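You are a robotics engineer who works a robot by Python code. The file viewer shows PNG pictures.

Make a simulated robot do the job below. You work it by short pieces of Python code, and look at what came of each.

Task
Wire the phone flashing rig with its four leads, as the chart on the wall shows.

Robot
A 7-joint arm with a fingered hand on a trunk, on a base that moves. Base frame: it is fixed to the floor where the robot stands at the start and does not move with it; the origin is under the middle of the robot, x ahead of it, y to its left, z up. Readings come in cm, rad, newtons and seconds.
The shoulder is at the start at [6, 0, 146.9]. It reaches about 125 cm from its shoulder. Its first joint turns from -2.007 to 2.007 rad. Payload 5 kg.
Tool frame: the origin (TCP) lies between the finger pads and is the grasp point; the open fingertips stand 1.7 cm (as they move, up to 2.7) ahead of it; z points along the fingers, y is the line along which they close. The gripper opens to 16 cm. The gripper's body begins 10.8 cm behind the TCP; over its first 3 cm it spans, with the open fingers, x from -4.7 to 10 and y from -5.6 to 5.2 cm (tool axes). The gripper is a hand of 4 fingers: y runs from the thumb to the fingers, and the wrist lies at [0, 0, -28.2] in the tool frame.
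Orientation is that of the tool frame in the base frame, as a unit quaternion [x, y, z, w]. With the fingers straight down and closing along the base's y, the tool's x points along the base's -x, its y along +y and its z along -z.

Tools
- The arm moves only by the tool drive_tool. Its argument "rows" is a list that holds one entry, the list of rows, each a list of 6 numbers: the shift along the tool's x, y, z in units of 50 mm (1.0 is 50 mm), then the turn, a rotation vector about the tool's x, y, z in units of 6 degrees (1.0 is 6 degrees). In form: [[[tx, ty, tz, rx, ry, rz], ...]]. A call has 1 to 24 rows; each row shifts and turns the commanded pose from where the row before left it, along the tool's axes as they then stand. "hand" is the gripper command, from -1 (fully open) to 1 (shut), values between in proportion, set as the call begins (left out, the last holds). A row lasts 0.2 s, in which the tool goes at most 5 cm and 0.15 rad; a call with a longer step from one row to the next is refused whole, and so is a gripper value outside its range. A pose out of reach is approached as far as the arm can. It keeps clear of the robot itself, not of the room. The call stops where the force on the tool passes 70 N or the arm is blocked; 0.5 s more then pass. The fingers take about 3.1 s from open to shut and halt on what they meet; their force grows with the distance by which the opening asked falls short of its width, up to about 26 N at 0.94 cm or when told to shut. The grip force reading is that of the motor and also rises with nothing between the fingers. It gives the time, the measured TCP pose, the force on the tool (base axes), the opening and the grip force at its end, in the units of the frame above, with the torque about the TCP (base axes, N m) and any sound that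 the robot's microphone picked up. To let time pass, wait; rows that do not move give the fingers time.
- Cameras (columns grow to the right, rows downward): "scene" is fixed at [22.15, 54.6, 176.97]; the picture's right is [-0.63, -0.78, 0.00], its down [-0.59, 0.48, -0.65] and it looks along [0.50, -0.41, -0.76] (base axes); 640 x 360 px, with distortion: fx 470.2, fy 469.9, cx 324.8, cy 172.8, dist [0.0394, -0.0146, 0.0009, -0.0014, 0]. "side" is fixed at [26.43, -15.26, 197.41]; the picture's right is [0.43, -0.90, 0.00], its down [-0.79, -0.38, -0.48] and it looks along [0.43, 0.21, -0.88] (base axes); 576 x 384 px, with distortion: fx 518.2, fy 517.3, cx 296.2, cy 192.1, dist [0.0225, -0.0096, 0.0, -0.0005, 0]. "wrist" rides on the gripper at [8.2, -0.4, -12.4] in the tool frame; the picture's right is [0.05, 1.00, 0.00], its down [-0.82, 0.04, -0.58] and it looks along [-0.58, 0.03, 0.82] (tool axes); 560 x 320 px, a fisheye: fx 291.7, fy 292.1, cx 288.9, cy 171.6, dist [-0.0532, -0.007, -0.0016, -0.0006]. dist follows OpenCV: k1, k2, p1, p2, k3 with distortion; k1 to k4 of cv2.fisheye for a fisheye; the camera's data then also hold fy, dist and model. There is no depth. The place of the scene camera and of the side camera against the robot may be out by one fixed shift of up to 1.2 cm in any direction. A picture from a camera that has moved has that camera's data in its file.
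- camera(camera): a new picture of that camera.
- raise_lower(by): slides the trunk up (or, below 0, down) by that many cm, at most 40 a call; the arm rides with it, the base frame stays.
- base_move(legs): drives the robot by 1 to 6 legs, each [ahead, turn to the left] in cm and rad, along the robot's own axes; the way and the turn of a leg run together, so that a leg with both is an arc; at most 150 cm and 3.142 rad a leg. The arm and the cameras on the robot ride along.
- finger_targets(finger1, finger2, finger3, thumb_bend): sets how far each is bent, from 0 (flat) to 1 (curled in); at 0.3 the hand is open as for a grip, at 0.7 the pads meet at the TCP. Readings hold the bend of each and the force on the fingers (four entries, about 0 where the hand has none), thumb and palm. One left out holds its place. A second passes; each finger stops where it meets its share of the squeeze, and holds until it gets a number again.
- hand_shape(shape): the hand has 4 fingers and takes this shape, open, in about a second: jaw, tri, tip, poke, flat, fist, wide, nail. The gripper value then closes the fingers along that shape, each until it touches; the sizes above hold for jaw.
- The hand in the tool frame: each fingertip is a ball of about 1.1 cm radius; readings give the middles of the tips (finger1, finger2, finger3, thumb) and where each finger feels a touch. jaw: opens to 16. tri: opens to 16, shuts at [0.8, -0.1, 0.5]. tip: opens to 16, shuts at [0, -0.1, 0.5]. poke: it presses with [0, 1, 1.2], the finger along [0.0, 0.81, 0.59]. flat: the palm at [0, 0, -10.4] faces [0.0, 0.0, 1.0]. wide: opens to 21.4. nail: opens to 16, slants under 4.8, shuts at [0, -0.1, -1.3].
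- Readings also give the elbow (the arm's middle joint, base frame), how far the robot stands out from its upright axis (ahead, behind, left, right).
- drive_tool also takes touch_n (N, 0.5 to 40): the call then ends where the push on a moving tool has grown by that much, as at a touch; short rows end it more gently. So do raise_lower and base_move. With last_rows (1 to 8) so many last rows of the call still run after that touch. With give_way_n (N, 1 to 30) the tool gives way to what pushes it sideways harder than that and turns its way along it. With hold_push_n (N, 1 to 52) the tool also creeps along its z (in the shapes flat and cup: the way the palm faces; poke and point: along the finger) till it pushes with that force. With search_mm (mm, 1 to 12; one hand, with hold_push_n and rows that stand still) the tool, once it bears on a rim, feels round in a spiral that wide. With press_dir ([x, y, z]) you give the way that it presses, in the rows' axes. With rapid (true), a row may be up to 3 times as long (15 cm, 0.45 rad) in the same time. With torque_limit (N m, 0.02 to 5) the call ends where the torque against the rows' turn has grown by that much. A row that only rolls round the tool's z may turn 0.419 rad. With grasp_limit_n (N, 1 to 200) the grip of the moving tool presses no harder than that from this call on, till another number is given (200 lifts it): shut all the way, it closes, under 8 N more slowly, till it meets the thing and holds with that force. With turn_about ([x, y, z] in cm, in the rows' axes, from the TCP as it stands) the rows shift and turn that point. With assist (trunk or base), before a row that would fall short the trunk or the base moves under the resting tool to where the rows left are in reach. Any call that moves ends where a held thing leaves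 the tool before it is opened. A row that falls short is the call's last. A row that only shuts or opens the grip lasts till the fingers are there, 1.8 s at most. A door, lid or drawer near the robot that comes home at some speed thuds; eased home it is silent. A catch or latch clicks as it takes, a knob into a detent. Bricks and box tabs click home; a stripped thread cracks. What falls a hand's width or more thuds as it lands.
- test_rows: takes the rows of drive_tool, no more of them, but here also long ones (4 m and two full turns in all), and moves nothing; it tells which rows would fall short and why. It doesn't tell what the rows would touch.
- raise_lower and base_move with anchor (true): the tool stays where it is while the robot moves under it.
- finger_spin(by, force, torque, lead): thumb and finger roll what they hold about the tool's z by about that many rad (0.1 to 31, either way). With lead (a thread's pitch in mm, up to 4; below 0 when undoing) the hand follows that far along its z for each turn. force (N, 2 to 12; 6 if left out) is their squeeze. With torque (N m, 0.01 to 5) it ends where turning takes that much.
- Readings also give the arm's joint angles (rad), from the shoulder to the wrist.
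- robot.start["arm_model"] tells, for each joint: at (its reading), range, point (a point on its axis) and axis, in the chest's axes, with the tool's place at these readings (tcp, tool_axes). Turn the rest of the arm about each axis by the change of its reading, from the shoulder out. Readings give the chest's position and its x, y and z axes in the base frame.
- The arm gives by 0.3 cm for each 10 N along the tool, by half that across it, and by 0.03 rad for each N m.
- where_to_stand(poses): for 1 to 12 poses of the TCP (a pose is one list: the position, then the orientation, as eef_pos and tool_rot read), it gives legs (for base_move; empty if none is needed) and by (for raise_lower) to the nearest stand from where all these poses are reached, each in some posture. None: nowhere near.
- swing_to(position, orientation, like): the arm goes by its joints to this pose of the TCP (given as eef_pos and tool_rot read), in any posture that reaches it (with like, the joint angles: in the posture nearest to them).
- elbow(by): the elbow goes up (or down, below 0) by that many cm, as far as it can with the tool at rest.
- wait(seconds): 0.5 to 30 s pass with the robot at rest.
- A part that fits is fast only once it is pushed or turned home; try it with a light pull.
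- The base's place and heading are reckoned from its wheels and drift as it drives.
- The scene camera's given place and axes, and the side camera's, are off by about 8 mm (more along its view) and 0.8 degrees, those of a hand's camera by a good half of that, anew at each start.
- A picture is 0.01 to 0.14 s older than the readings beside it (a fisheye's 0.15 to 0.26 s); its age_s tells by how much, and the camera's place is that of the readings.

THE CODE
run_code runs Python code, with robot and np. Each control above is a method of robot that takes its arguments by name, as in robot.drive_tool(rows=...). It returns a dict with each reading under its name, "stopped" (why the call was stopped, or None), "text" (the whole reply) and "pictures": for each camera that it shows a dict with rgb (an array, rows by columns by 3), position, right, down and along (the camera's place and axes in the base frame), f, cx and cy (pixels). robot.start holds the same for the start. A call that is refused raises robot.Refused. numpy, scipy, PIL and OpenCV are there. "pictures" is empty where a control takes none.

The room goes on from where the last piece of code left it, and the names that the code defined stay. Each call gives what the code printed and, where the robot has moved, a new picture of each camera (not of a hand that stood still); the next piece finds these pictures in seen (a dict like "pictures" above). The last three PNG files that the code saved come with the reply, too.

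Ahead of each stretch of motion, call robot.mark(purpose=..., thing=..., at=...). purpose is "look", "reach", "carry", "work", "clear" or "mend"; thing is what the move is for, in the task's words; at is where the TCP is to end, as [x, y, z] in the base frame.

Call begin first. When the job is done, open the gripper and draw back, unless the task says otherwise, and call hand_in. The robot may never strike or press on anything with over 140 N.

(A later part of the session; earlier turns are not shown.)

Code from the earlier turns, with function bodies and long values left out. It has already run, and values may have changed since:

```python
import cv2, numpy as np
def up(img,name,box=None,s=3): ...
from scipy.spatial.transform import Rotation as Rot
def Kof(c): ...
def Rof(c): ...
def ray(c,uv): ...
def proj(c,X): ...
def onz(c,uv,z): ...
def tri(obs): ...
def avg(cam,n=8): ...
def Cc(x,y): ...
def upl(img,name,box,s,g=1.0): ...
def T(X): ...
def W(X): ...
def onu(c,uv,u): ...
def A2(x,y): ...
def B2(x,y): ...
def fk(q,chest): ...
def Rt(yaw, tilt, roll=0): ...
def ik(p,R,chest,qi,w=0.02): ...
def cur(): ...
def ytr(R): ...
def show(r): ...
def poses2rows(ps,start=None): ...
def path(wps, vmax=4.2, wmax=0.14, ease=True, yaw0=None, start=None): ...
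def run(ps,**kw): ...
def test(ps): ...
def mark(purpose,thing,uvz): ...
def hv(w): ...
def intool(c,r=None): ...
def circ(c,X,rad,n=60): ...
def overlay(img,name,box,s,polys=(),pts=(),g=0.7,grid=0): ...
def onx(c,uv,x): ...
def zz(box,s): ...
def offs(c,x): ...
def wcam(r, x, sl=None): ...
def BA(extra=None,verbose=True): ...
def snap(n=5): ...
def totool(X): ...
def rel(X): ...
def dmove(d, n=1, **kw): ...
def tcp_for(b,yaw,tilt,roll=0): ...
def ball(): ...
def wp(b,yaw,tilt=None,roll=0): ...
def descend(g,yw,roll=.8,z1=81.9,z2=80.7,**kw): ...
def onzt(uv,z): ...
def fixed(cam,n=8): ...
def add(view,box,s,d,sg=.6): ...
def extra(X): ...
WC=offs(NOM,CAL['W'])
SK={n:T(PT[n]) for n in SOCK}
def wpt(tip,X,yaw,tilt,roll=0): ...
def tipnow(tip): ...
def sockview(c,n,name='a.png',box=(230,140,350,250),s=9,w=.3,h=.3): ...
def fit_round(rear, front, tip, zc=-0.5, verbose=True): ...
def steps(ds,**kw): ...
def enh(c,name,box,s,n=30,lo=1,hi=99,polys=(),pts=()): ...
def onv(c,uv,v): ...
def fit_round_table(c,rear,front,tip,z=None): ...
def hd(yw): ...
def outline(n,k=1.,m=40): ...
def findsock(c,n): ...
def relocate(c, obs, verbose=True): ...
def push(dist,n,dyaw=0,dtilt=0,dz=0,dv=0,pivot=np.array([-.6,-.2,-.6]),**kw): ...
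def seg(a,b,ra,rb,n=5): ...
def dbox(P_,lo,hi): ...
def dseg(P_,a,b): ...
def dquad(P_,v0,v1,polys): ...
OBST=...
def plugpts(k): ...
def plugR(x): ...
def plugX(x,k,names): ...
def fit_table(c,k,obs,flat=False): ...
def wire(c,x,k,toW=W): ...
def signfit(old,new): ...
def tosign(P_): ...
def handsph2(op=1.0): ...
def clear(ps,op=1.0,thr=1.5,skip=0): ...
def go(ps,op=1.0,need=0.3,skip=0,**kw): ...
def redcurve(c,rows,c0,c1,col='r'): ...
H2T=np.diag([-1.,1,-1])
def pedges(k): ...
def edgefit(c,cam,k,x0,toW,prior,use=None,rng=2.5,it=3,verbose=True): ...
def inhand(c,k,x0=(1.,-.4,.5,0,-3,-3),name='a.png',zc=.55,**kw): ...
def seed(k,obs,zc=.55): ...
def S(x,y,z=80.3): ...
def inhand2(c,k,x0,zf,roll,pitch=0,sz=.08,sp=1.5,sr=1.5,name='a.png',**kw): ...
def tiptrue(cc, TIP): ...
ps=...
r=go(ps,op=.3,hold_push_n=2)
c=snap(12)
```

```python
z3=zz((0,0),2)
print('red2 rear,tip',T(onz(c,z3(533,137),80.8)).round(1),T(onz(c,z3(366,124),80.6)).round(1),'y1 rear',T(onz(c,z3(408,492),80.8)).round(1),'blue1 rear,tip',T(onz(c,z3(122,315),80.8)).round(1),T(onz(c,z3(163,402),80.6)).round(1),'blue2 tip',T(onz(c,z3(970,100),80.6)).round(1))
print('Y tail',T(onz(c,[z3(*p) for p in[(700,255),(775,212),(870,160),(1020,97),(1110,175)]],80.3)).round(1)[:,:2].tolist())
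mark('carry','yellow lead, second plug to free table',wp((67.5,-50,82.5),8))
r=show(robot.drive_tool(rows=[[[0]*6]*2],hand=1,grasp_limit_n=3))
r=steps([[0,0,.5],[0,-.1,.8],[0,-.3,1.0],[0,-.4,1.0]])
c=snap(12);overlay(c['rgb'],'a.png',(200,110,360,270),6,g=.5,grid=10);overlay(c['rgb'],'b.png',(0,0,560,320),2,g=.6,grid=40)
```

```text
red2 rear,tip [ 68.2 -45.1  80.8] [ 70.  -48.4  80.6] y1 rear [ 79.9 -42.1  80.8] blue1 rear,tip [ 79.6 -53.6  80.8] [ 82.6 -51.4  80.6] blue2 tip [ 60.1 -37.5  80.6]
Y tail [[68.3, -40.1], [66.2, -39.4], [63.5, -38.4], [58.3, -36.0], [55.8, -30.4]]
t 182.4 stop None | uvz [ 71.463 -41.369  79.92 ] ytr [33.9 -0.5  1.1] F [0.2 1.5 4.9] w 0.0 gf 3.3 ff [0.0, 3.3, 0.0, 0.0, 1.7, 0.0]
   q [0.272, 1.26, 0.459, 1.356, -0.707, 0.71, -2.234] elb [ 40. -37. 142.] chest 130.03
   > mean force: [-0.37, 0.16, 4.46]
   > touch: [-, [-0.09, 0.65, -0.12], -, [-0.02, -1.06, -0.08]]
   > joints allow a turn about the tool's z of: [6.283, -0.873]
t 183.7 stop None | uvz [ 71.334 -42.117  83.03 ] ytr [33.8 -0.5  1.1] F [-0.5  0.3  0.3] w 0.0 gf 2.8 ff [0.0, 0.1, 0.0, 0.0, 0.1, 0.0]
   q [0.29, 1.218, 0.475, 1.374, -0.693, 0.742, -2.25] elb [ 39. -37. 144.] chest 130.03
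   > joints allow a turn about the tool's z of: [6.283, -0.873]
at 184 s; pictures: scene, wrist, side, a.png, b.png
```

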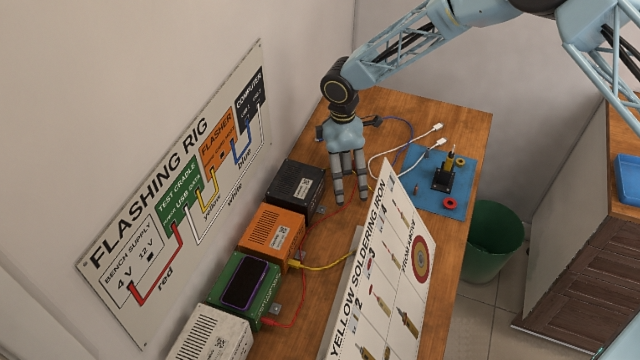

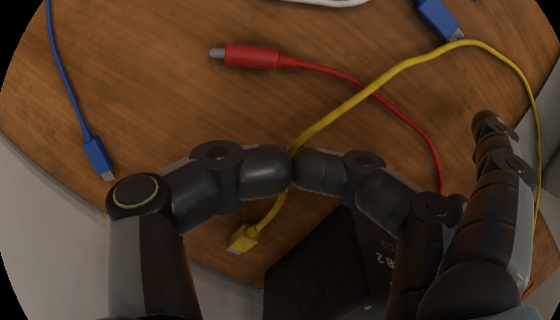

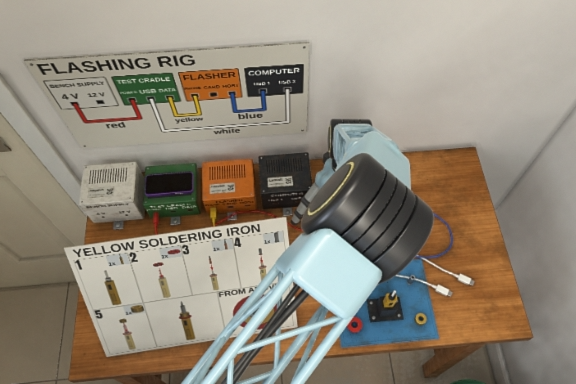

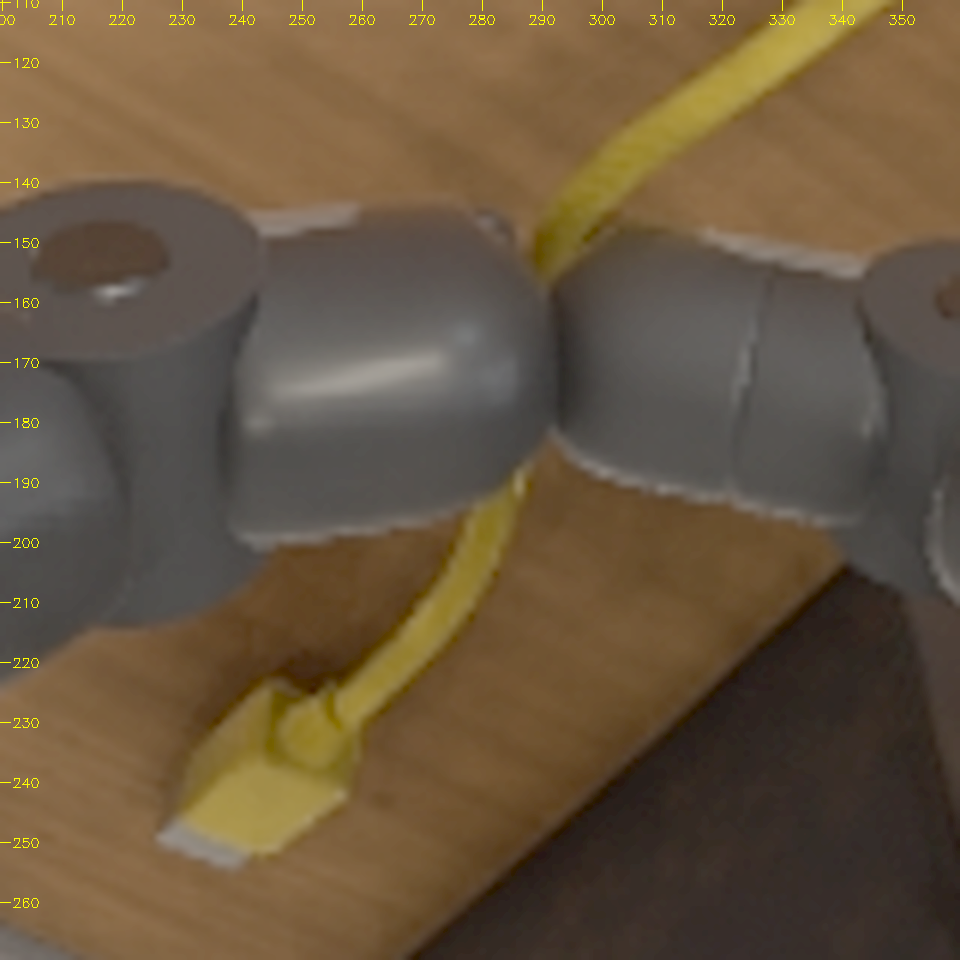

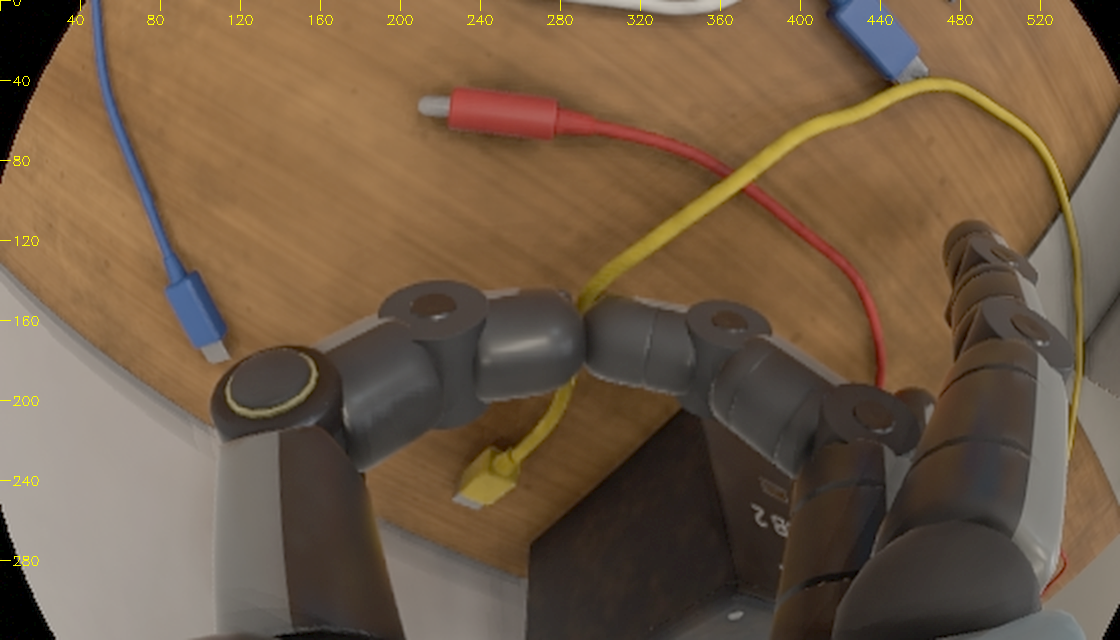

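```python
ps=path([wp((70,-47,85),24,roll=2),wp((68,-51,84.2),8,roll=3),wp((67.6,-51.8,82.5),2,roll=4)],vmax=1.5,wmax=.08)
r=go(ps,op=.1,need=.3)
c=snap(12);overlay(c['rgb'],'a.png',(200,110,360,290),5,g=.5,grid=10);overlay(c['rgb'],'b.png',(0,0,560,320),2,g=.6,grid=40)
```

```text
clearances {}
t 186.3 stop None | uvz [ 67.569 -51.45   81.14 ] ytr [ 1.9 -0.2  4.1] F [0.1 0.  0.5] w 0.0 gf 3.3 ff [0.0, 0.0, 0.0, 0.1, 0.0, 0.1]
   q [0.382, 1.274, 0.419, 1.246, -0.518, 0.773, -1.986] elb [ 37. -41. 141.] chest 129.95
   > joints allow a turn about the tool's z of: [5.934, -1.222]
at 186 s; pictures: scene, wrist, side, a.png, b.png
```

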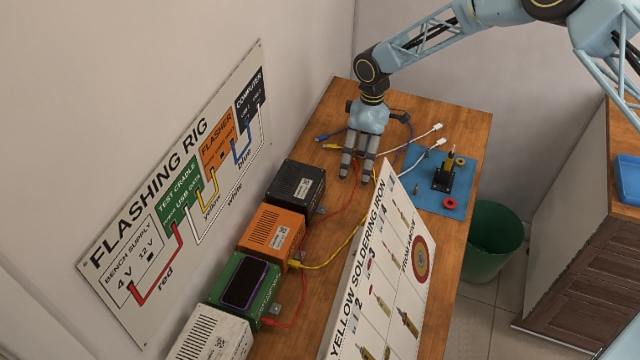

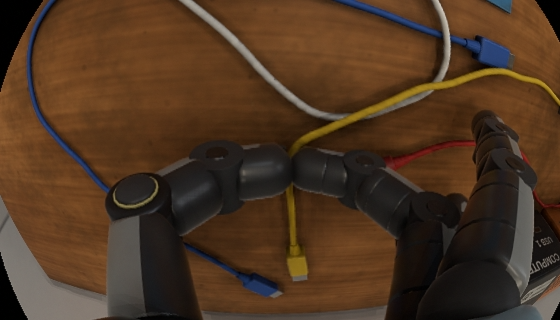

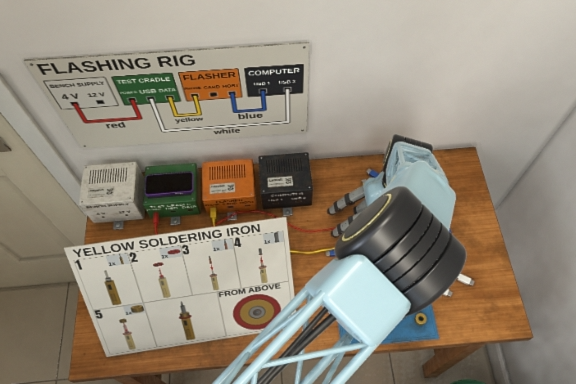

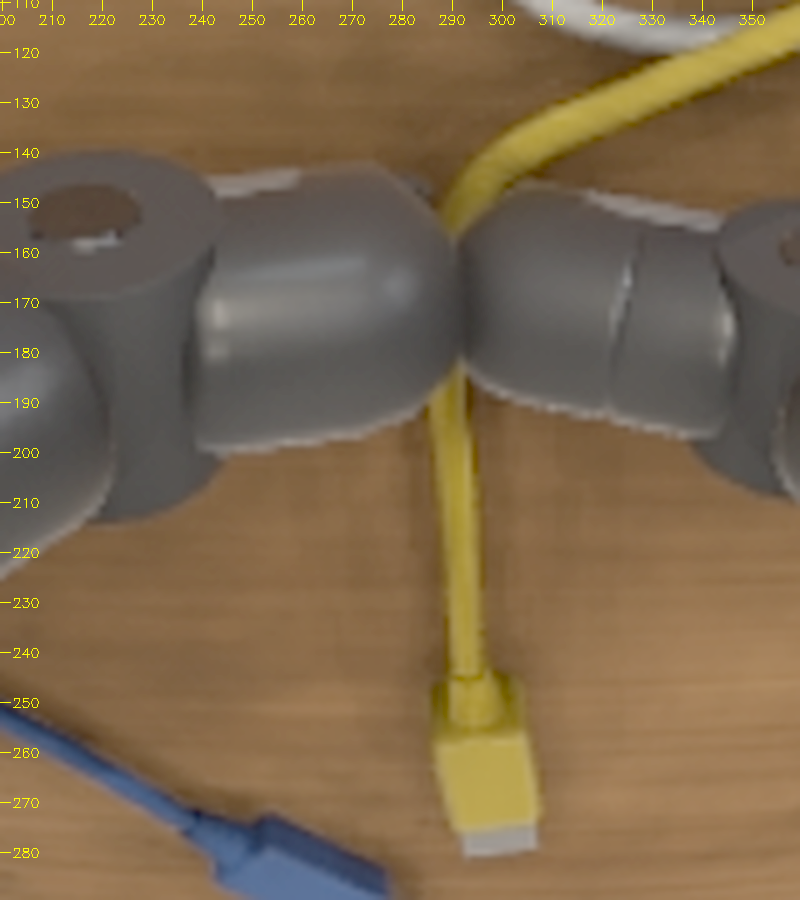

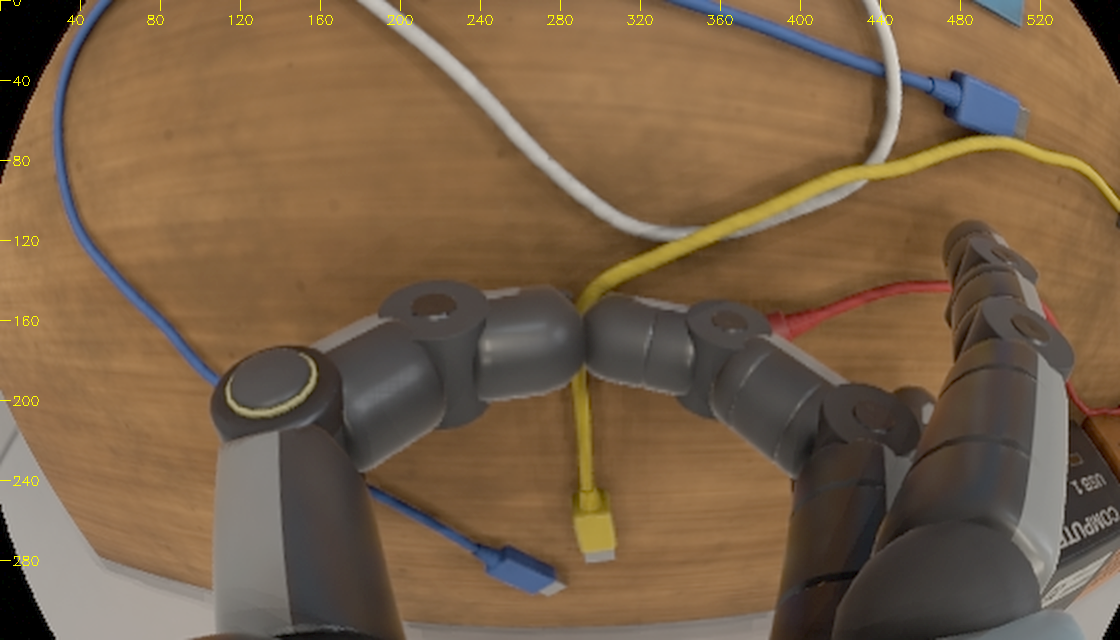

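```python
r=show(robot.drive_tool(rows=[[[0]*6]],hand=hv(2.0)))
c=snap(12);overlay(c['rgb'],'a.png',(200,130,360,300),6,g=.5,grid=10);overlay(c['rgb'],'b.png',(0,0,560,320),2,g=.6,grid=40)
```

```text
t 187.6 stop None | uvz [ 67.581 -51.469  81.18 ] ytr [ 2.1 -0.1  4. ] F [ 0.4  0.  -0.5] w 1.83 gf 0.1 ff [0.0, 0.0, 0.1, 0.1, 0.0, 0.0]
   q [0.382, 1.274, 0.419, 1.246, -0.518, 0.773, -1.986] elb [ 37. -41. 141.] chest 129.95
   > mean force: [-0.14, 0.06, -0.09]
   > joints allow a turn about the tool's z of: [5.934, -1.222]
at 188 s; pictures: scene, wrist, side, a.png, b.png
```

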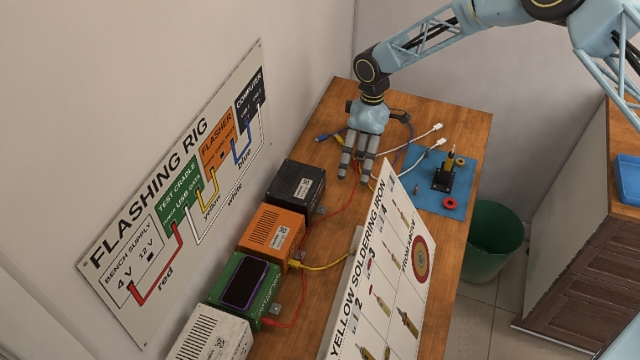

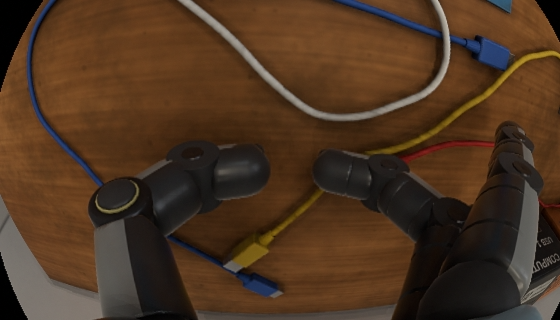

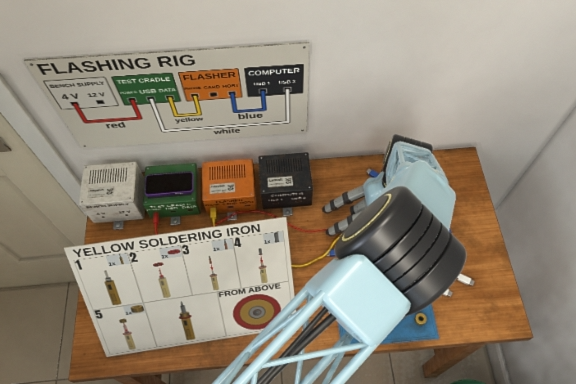

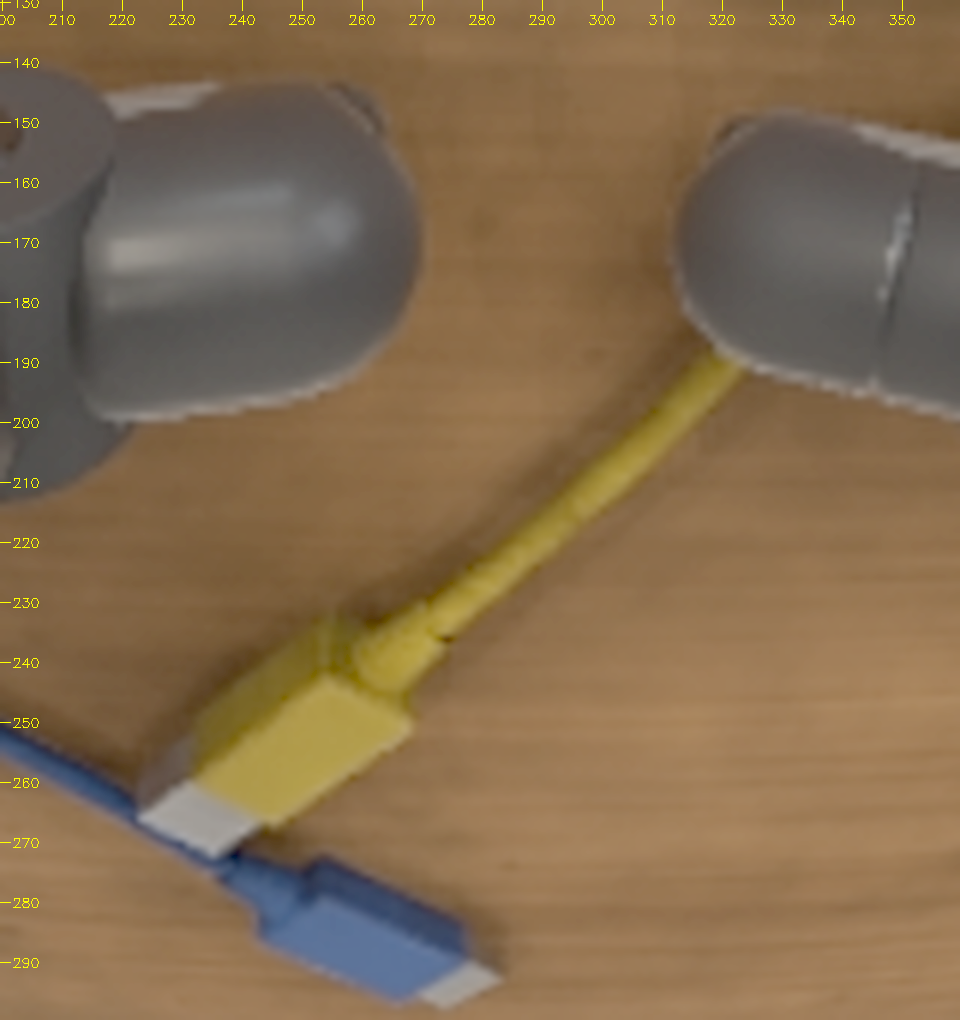

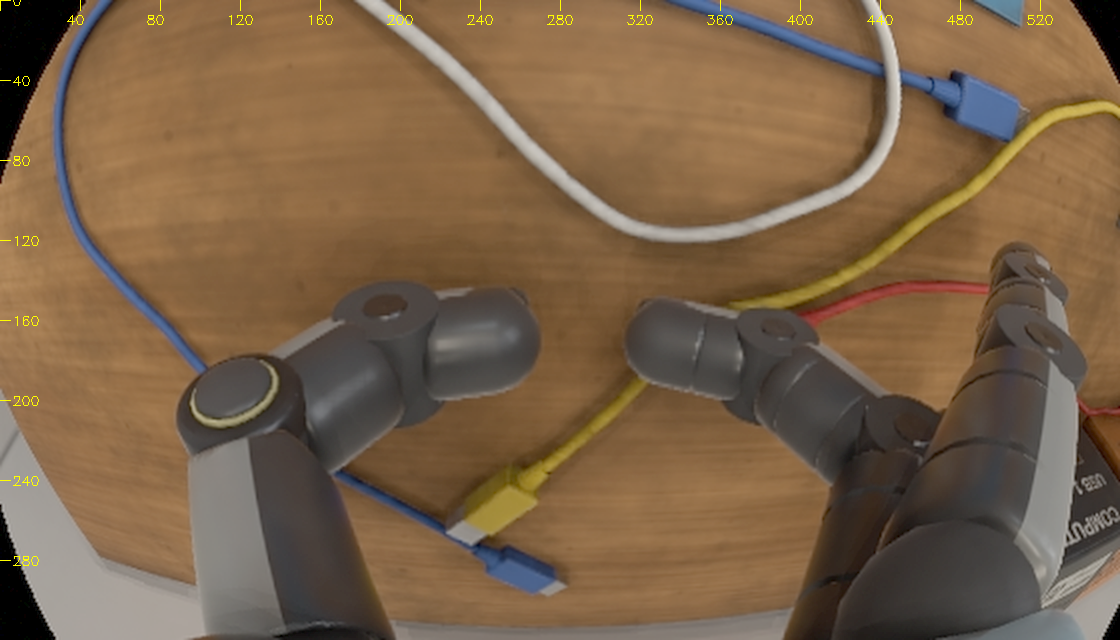

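```python
za=zz((200,130),6)
xy1=fit_table(c,'yel',{'rl':za(413,724),'rr':za(330,678),'fl':za(275,828),'fr':za(190,778),'tl':za(213,858),'tr':za(140,818)},flat=True)
yw=xy1[3];g=xy1[:2]-1.1*hd(yw)
mark('reach','yellow lead, second plug',wp((g[0],g[1],81.2),yw,roll=3))
ps=path([wp((68.5,-52,83.6),-3,roll=4),wp((72,-52.6,83.8),yw+6,roll=3),wp((g[0],g[1],82.7),yw,roll=3)],vmax=2.0,wmax=.11)
r=go(ps,op=1.0,need=.3)
c=snap(12);overlay(c['rgb'],'a.png',(230,110,350,240),8,g=.5,grid=10)
```

```text
rear [ 74.965 -52.759  80.568] yaw,pitch,roll [-39.4   0.2   0. ] rms 0.59
clearances {('f3', 'wall'): (1.5, 7)}
t 189.7 stop None | uvz [ 74.277 -52.013  81.58 ] ytr [-39.2  -0.2   3. ] F [ 0.1 -0.5 -0.5] w 1.84 gf 0.1 ff [0.0, 0.0, 0.0, 0.1, 0.1, 0.0]
   q [0.243, 1.316, 0.286, 1.065, -0.314, 0.801, -1.363] elb [ 41. -37. 139.] chest 129.95
   > joints allow a turn about the tool's z of: [5.061, -1.92]
at 190 s; pictures: scene, wrist, side, a.png
```

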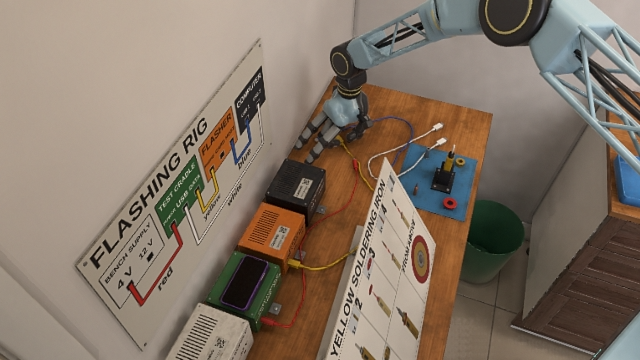

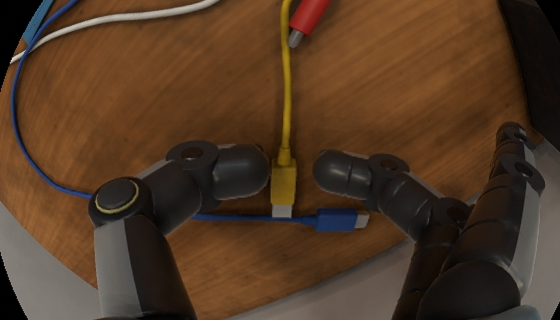

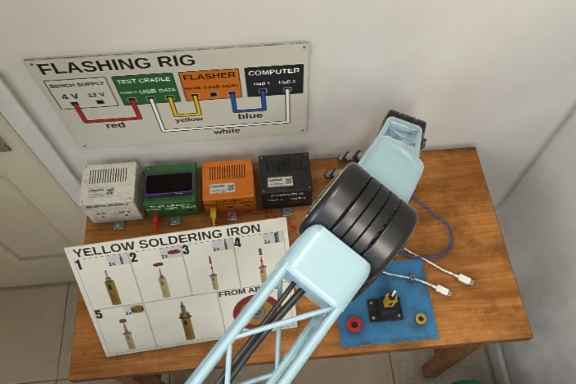

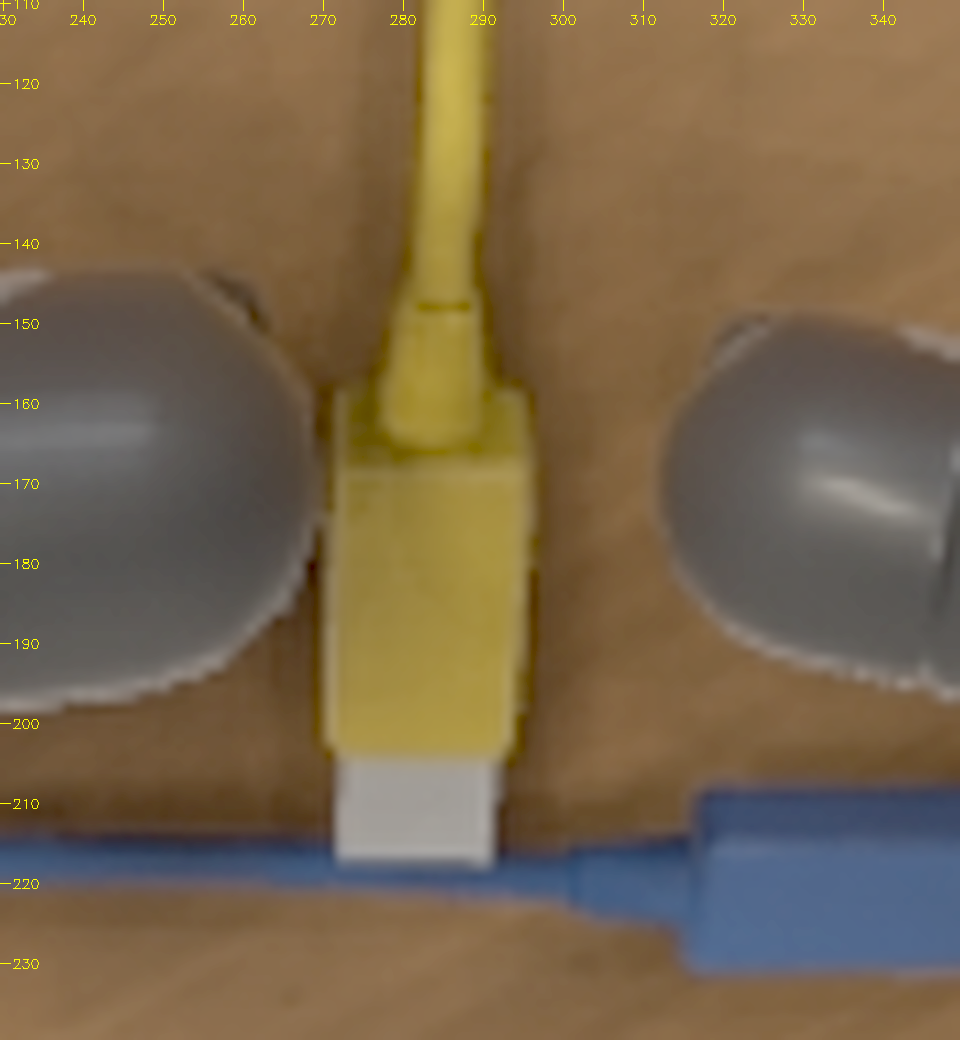

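```python
za=zz((230,110),8)
xy1=fit_table(c,'yel',{'rl':za(532,464),'rr':za(333,470),'fl':za(513,759),'fr':za(327,755),'tl':za(496,862),'tr':za(335,861)},flat=True)
print(rel(W(xy1[:3])))
yw=xy1[3];g=xy1[:2]-1.08*hd(yw)
a=wp((g[0],g[1],81.9),yw,roll=3)
ps=path([a],vmax=.8)+path([wp((g[0],g[1],80.9),yw,roll=3)],vmax=.25,ease=False,start=(W(a[:3]),Rt(*a[3:])))
r=go(ps,op=.8,need=.2,touch_n=2.5,hand=hv(1.3));print(ball())
c=snap(12);overlay(c['rgb'],'a.png',(230,110,350,250),7,g=.5,grid=10)
```

```text
rear [ 74.909 -52.887  80.655] yaw,pitch,roll [-38.9   0.2  -0. ] rms 0.6
[ 1.037 -0.11  -2.218]
clearances {('f3', 'wall'): (1.4, 0)}
t 191.8 stop stopped in row 8: the force on the tool changed by as much as was asked; the commanded pose now lies on the row's line, as far along as the tool got | uvz [ 74.218 -52.211  80.04 ] ytr [-39.2  -0.1   3. ] F [-0.6  0.4  0. ] w 1.3 gf 0.0 ff [0.0, 0.0, 0.0, 0.0, 0.4, 0.1]
   q [0.243, 1.34, 0.284, 1.049, -0.318, 0.791, -1.367] elb [ 41. -37. 137.] chest 129.94
   > touch: [-, -, -, [-0.05, -1.94, -0.04]]
   > joints allow a turn about the tool's z of: [5.061, -1.92]
   > stopped in row 8: the force on the tool changed by as much as was asked; the commanded pose now lies on the row's line, as far along as the tool got
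[ 74.114 -52.342  81.333]
at 192 s; pictures: scene, wrist, side, a.png
```

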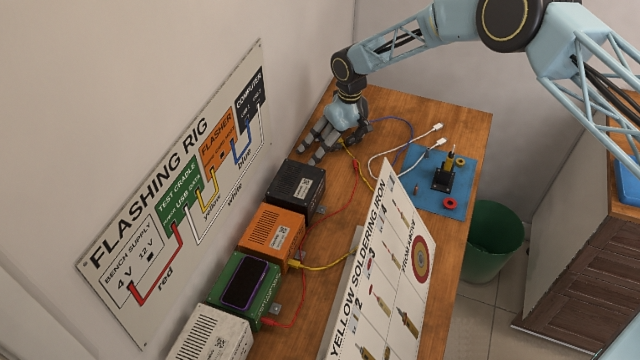

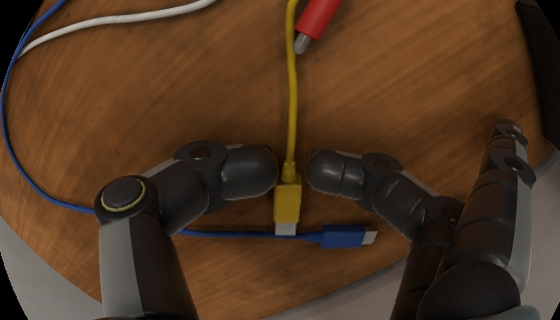

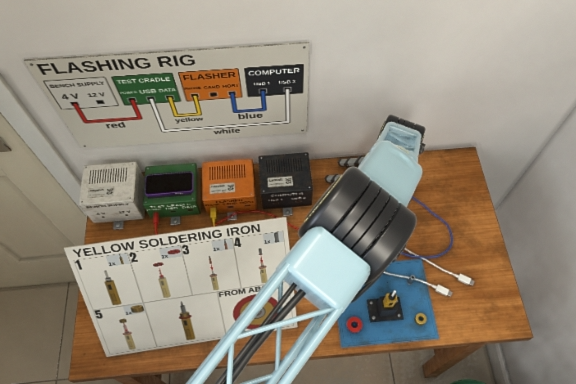

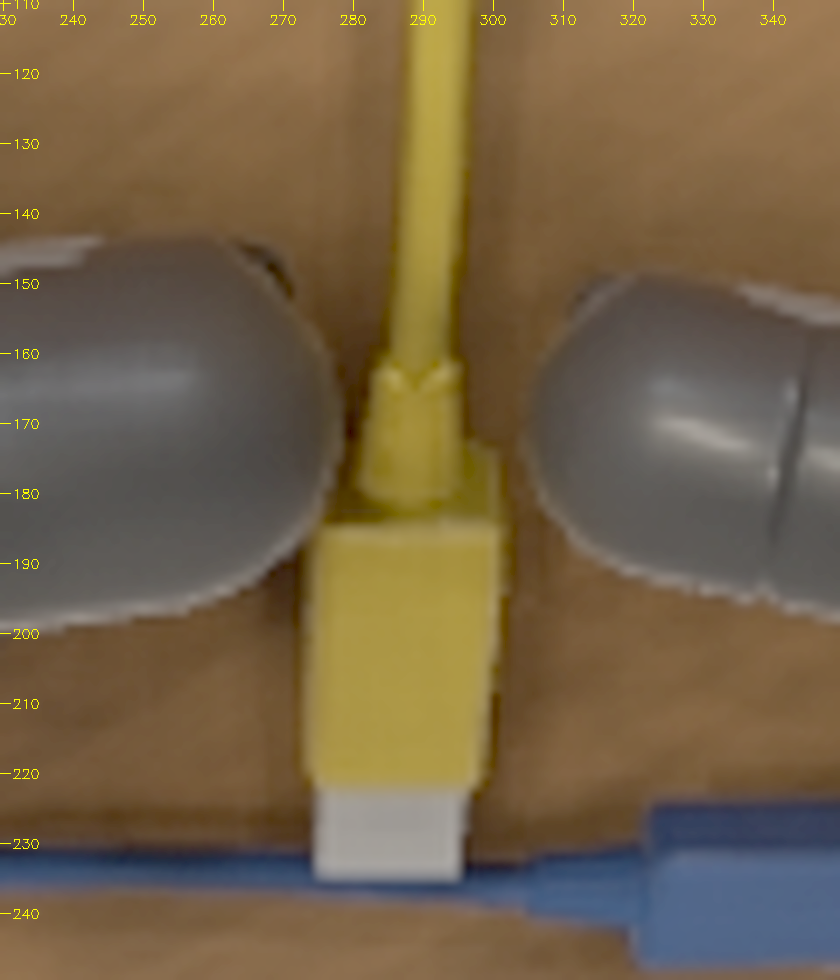

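```python
r=show(robot.drive_tool(rows=[[[0]*6]*4],hand=1,grasp_limit_n=5));print(r['fingertips'])
c0=snap(12);overlay(c0['rgb'],'b.png',(230,110,350,250),7,g=.5,grid=10)
if min(r['finger forces'][1],r['finger forces'][4])>.8:
    mark('carry','yellow lead, second plug',[67.5,-5.9,82.9])
    r=steps([[0,0,.6],[-.1,.1,.8],[-.25,.25,1.0]]);print(r['fingertips'])
c=snap(20);overlay(c['rgb'],'a.png',(230,110,350,250),7,g=.5,grid=10)
```

```text
t 193.4 stop None | uvz [ 74.218 -52.211  80.04 ] ytr [-39.3  -0.    3.1] F [ 0.1 -0.3  0.6] w 0.0 gf 4.7 ff [0.1, 3.2, 0.1, 0.0, 3.2, 0.0]
   q [0.243, 1.34, 0.284, 1.049, -0.318, 0.791, -1.367] elb [ 41. -37. 137.] chest 129.95
   > mean force: [-0.12, 0.2, 0.6]
   > touch: [-, [-0.19, 0.1, -0.76], -, [-0.26, -0.36, -0.89]]
   > joints allow a turn about the tool's z of: [5.061, -1.92]
[[2.98, 11.25, -0.46], [0.01, 0.94, -1.04], [-3.02, 11.15, -0.54], [-0.03, -1.43, -1.45]]
t 194.5 stop None | uvz [ 73.879 -51.801  82.37 ] ytr [-39.3  -0.    3.1] F [ 0.2 -1.   0.2] w 0.0 gf 3.1 ff [0.1, 2.3, 0.0, 0.0, 2.5, 0.1]
   q [0.248, 1.293, 0.286, 1.1, -0.316, 0.789, -1.36] elb [ 41. -37. 140.] chest 129.95
   > touch: [-, [0.01, 0.1, -0.88], -, [-0.16, -0.4, -0.87]]
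   > joints allow a turn about the tool's z of: [5.061, -1.92]
[[2.98, 11.25, -0.46], [0.01, 0.94, -1.04], [-2.97, 11.15, -0.4], [-0.03, -1.43, -1.45]]
at 195 s; pictures: scene, wrist, side, b.png, a.png
```

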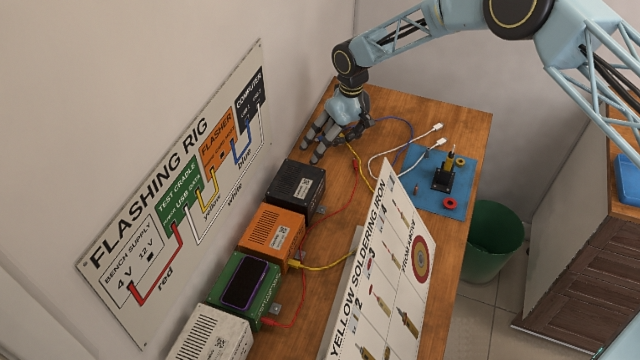

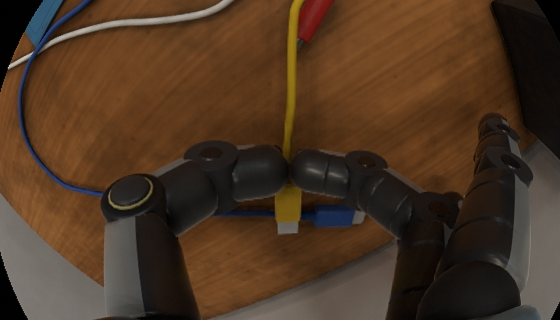

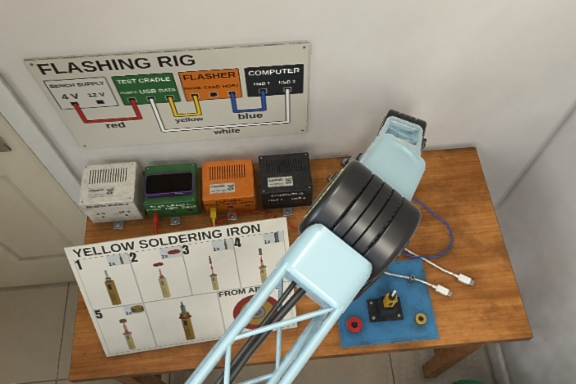

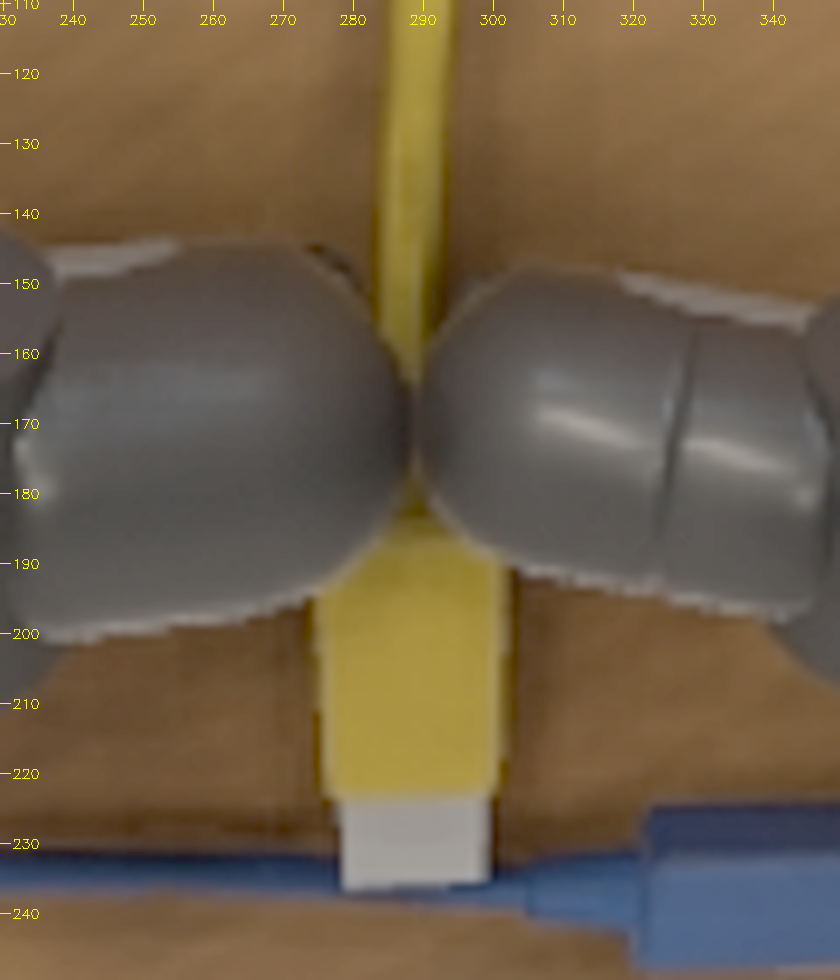

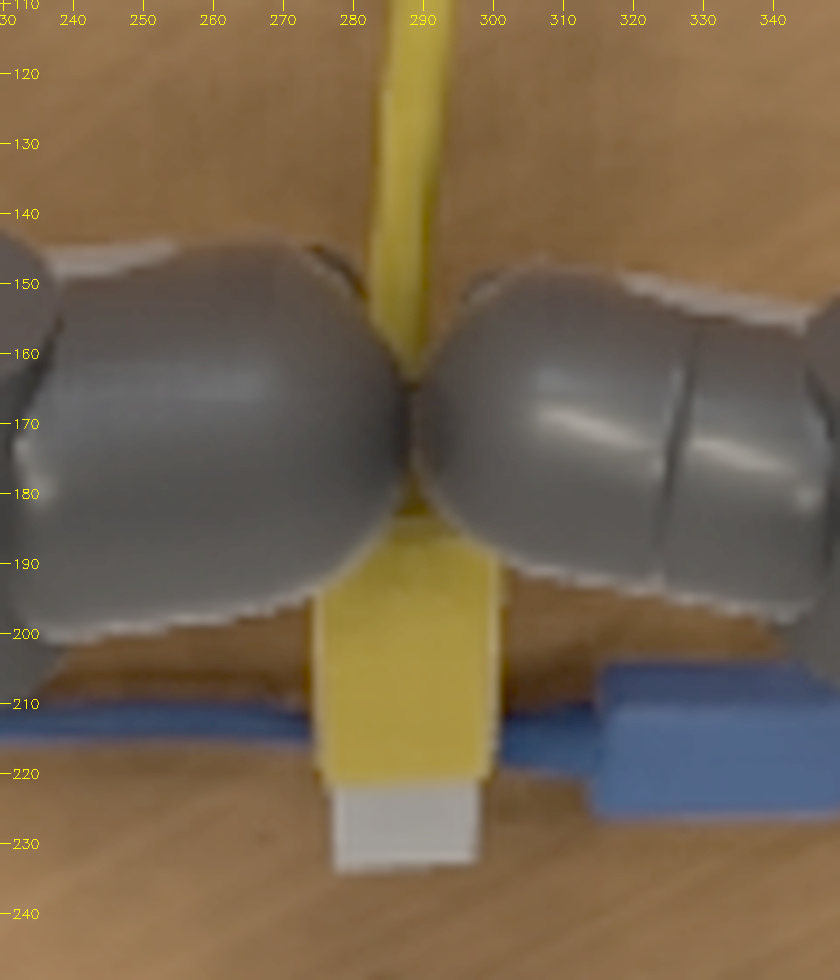

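```python
def tool_of(r,Xt):
    return (W(Xt)-np.array(r['eef_pos']))@Rot.from_quat(r['tool_rot']).as_matrix()
def inhand3(c,k,x0,pz,roll,name='a.png',use=('left','right','front','ml','mr','end','rear'),pitch=None):
    # the axis passes x=0 at height pz (hand frame)
    toW=lambda X:X@H2T
    def prior(x):
        a=plugR(x)[:,0];p=x[:3]-a*x[0]/a[0];return [(p[2]-pz)/.005,(x[5]-roll)/1.5]+([(x[4]-pitch)/.05] if pitch is not None else [])
    x=edgefit(c,WC,k,x0,toW,prior,use=list(use))
    overlay(c['rgb'],name,(240,150,340,260),9,wire(WC,x,k,toW),g=.55,grid=10)
    tip=plugX(x,k,['tip'])[0]@H2T;print('tip in tool',tip.round(3));return x,tip
# table lies at tool z=+0.0 (thumb just touching); axis 0.575 over it
xa,Ta=inhand3(c0,'yel',[1.15,-.1,.55,3,0,-3],.52,-3,name='b.png',pitch=0,use=('left','right','front','ml','mr','end'))
xb,Tb=inhand3(c,'yel',xa,.52,-3,use=('left','right','front','ml','mr','end'))
print('pixel shift',proj(WC,Tb)-proj(WC,Ta))
```

```text
rear [ 1.17 -0.05  0.52] yaw,pitch,roll [ 3.2  0.  -1.3] sd [0.01 0.03 0.01 0.64 0.05 1.72] n 25
{'left': (0.65, 7), 'right': (-0.55, 7), 'front': (0.07, 4), 'ml': (1.09, 3), 'mr': (-0.5, 3), 'end': (-1.47, 1)}
tip in tool [-5.015  0.171 -0.522]
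rear [ 0.75 -0.12  0.59] yaw,pitch,roll [ 2.9  5.2 -4. ] sd [0.05 0.02 0.01 0.34 0.88 1.47] n 28
{'left': (0.26, 8), 'right': (-0.34, 6), 'front': (-0.22, 4), 'ml': (0.27, 3), 'mr': (-0.32, 3), 'end': (0.31, 4)}
tip in tool [-4.584  0.074 -0.937]
pixel shift [-1.333  0.006]
at 195 s; pictures: b.png, a.png
```

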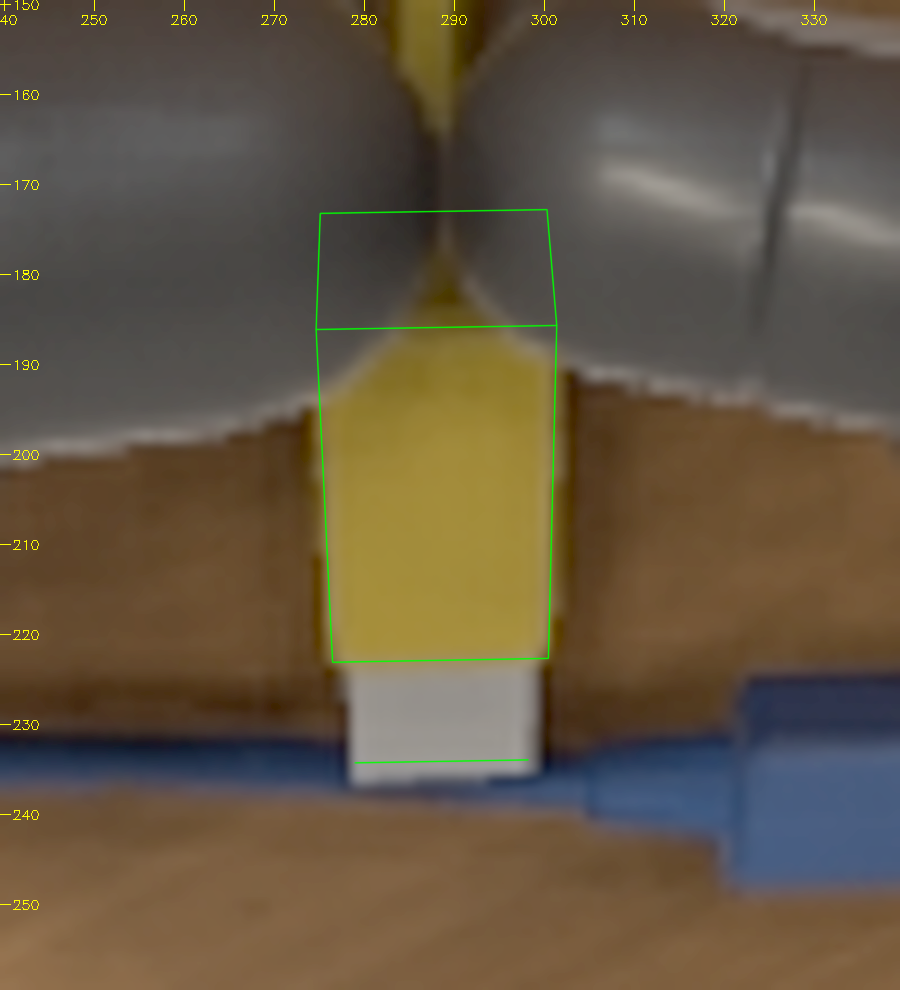

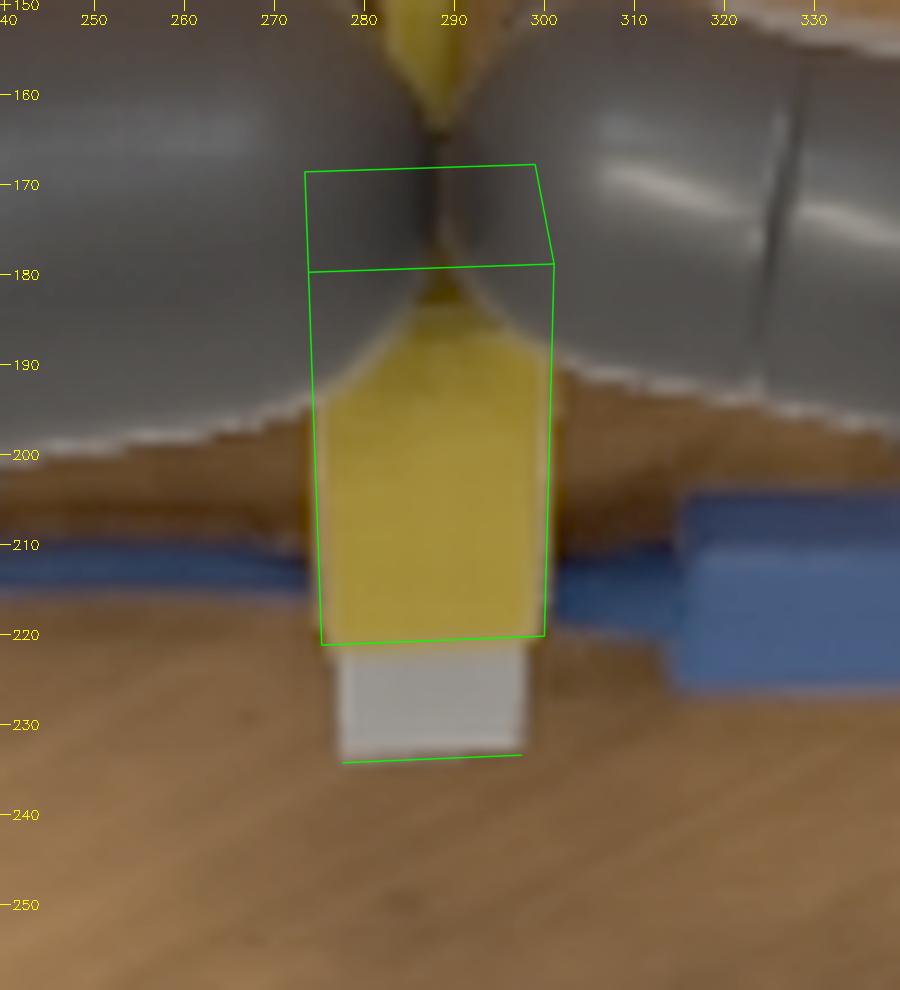

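```python
def tipfrom(px,D,pz,mh,y0=-.2):
    # px: middle of the tip's top edge; D: its distance from the pinch point on the axis
    o=WC['position'];d=ray(WC,px);P0=np.array([0,y0,-pz]);b=(o-P0)@d;t=-b+np.sqrt(b*b-(o-P0)@(o-P0)+D*D);X=o+t*d
    pit=np.degrees(np.arcsin((P0[2]-X[2])/D)-np.arcsin(mh/D));tip=X+mh*np.array([-np.sin(np.radians(pit)),0,np.cos(np.radians(pit))])
    return tip,pit
def tipdist(px,pz,mh,y0=-.2): return np.linalg.norm(onzt(px,-pz-mh)-np.array([0,y0,-pz]))
pz=.54;D=tipdist((288.7,236.2),pz,.4);TIP,pit=tipfrom((287.6,233.5),D,pz,.4);print(D,TIP,pit)
pre=wpt(TIP,SK['DATA']+[-.6,0,.15],0,2,3);print(np.round(pre,2))
ps=path([wp((71.5,-49,88),-25,roll=3),wp((68.6,-42,89.5),-4,roll=3),wp((68.2,-32,88.5),2,roll=3),wp((67.8,-20,87),2,roll=3),wp((67.4,-10,86),1,1,roll=3),wp((67.2,-6.3,85),0,2,3),pre],vmax=3.0,wmax=.11)
print(len(ps));clear(ps,.1);test(ps)
# room for the held plug
P_=np.array([T(p+R@TIP) for p,R in ps]);print([round(float(min(OBST[o](P_[i:i+1])[0] for o in('black box','orange box','green box'))),1) for i in range(len(P_))])
```

```text
5.21448559352975 [-5.183  0.128 -0.3  ] -2.641535014376319
[67.11 -5.85 82.95  0.    2.    3.  ]
20
clearances {('f1', 'black box'): (-0.6, 2), ('f3', 'black box'): (0.0, 3)}
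20 rows
every row is in reach
fingertips at the last pose, as now bent (base frame): [[52.3, 37.2, 83.7], [60.2, 29.8, 83.9], [57.5, 40.2, 83.8], [61.4, 27.8, 84.1]]
[18.4, 16.7, 14.8, 12.8, 10.6, 7.9, 4.7, 1.7, 0.0, 0.0, 0.0, 0.0, 0.1, 0.0, 0.1, 0.2, 0.3, 0.4, 0.4, 0.5]
at 195 s; pictures: scene, wrist, side
```

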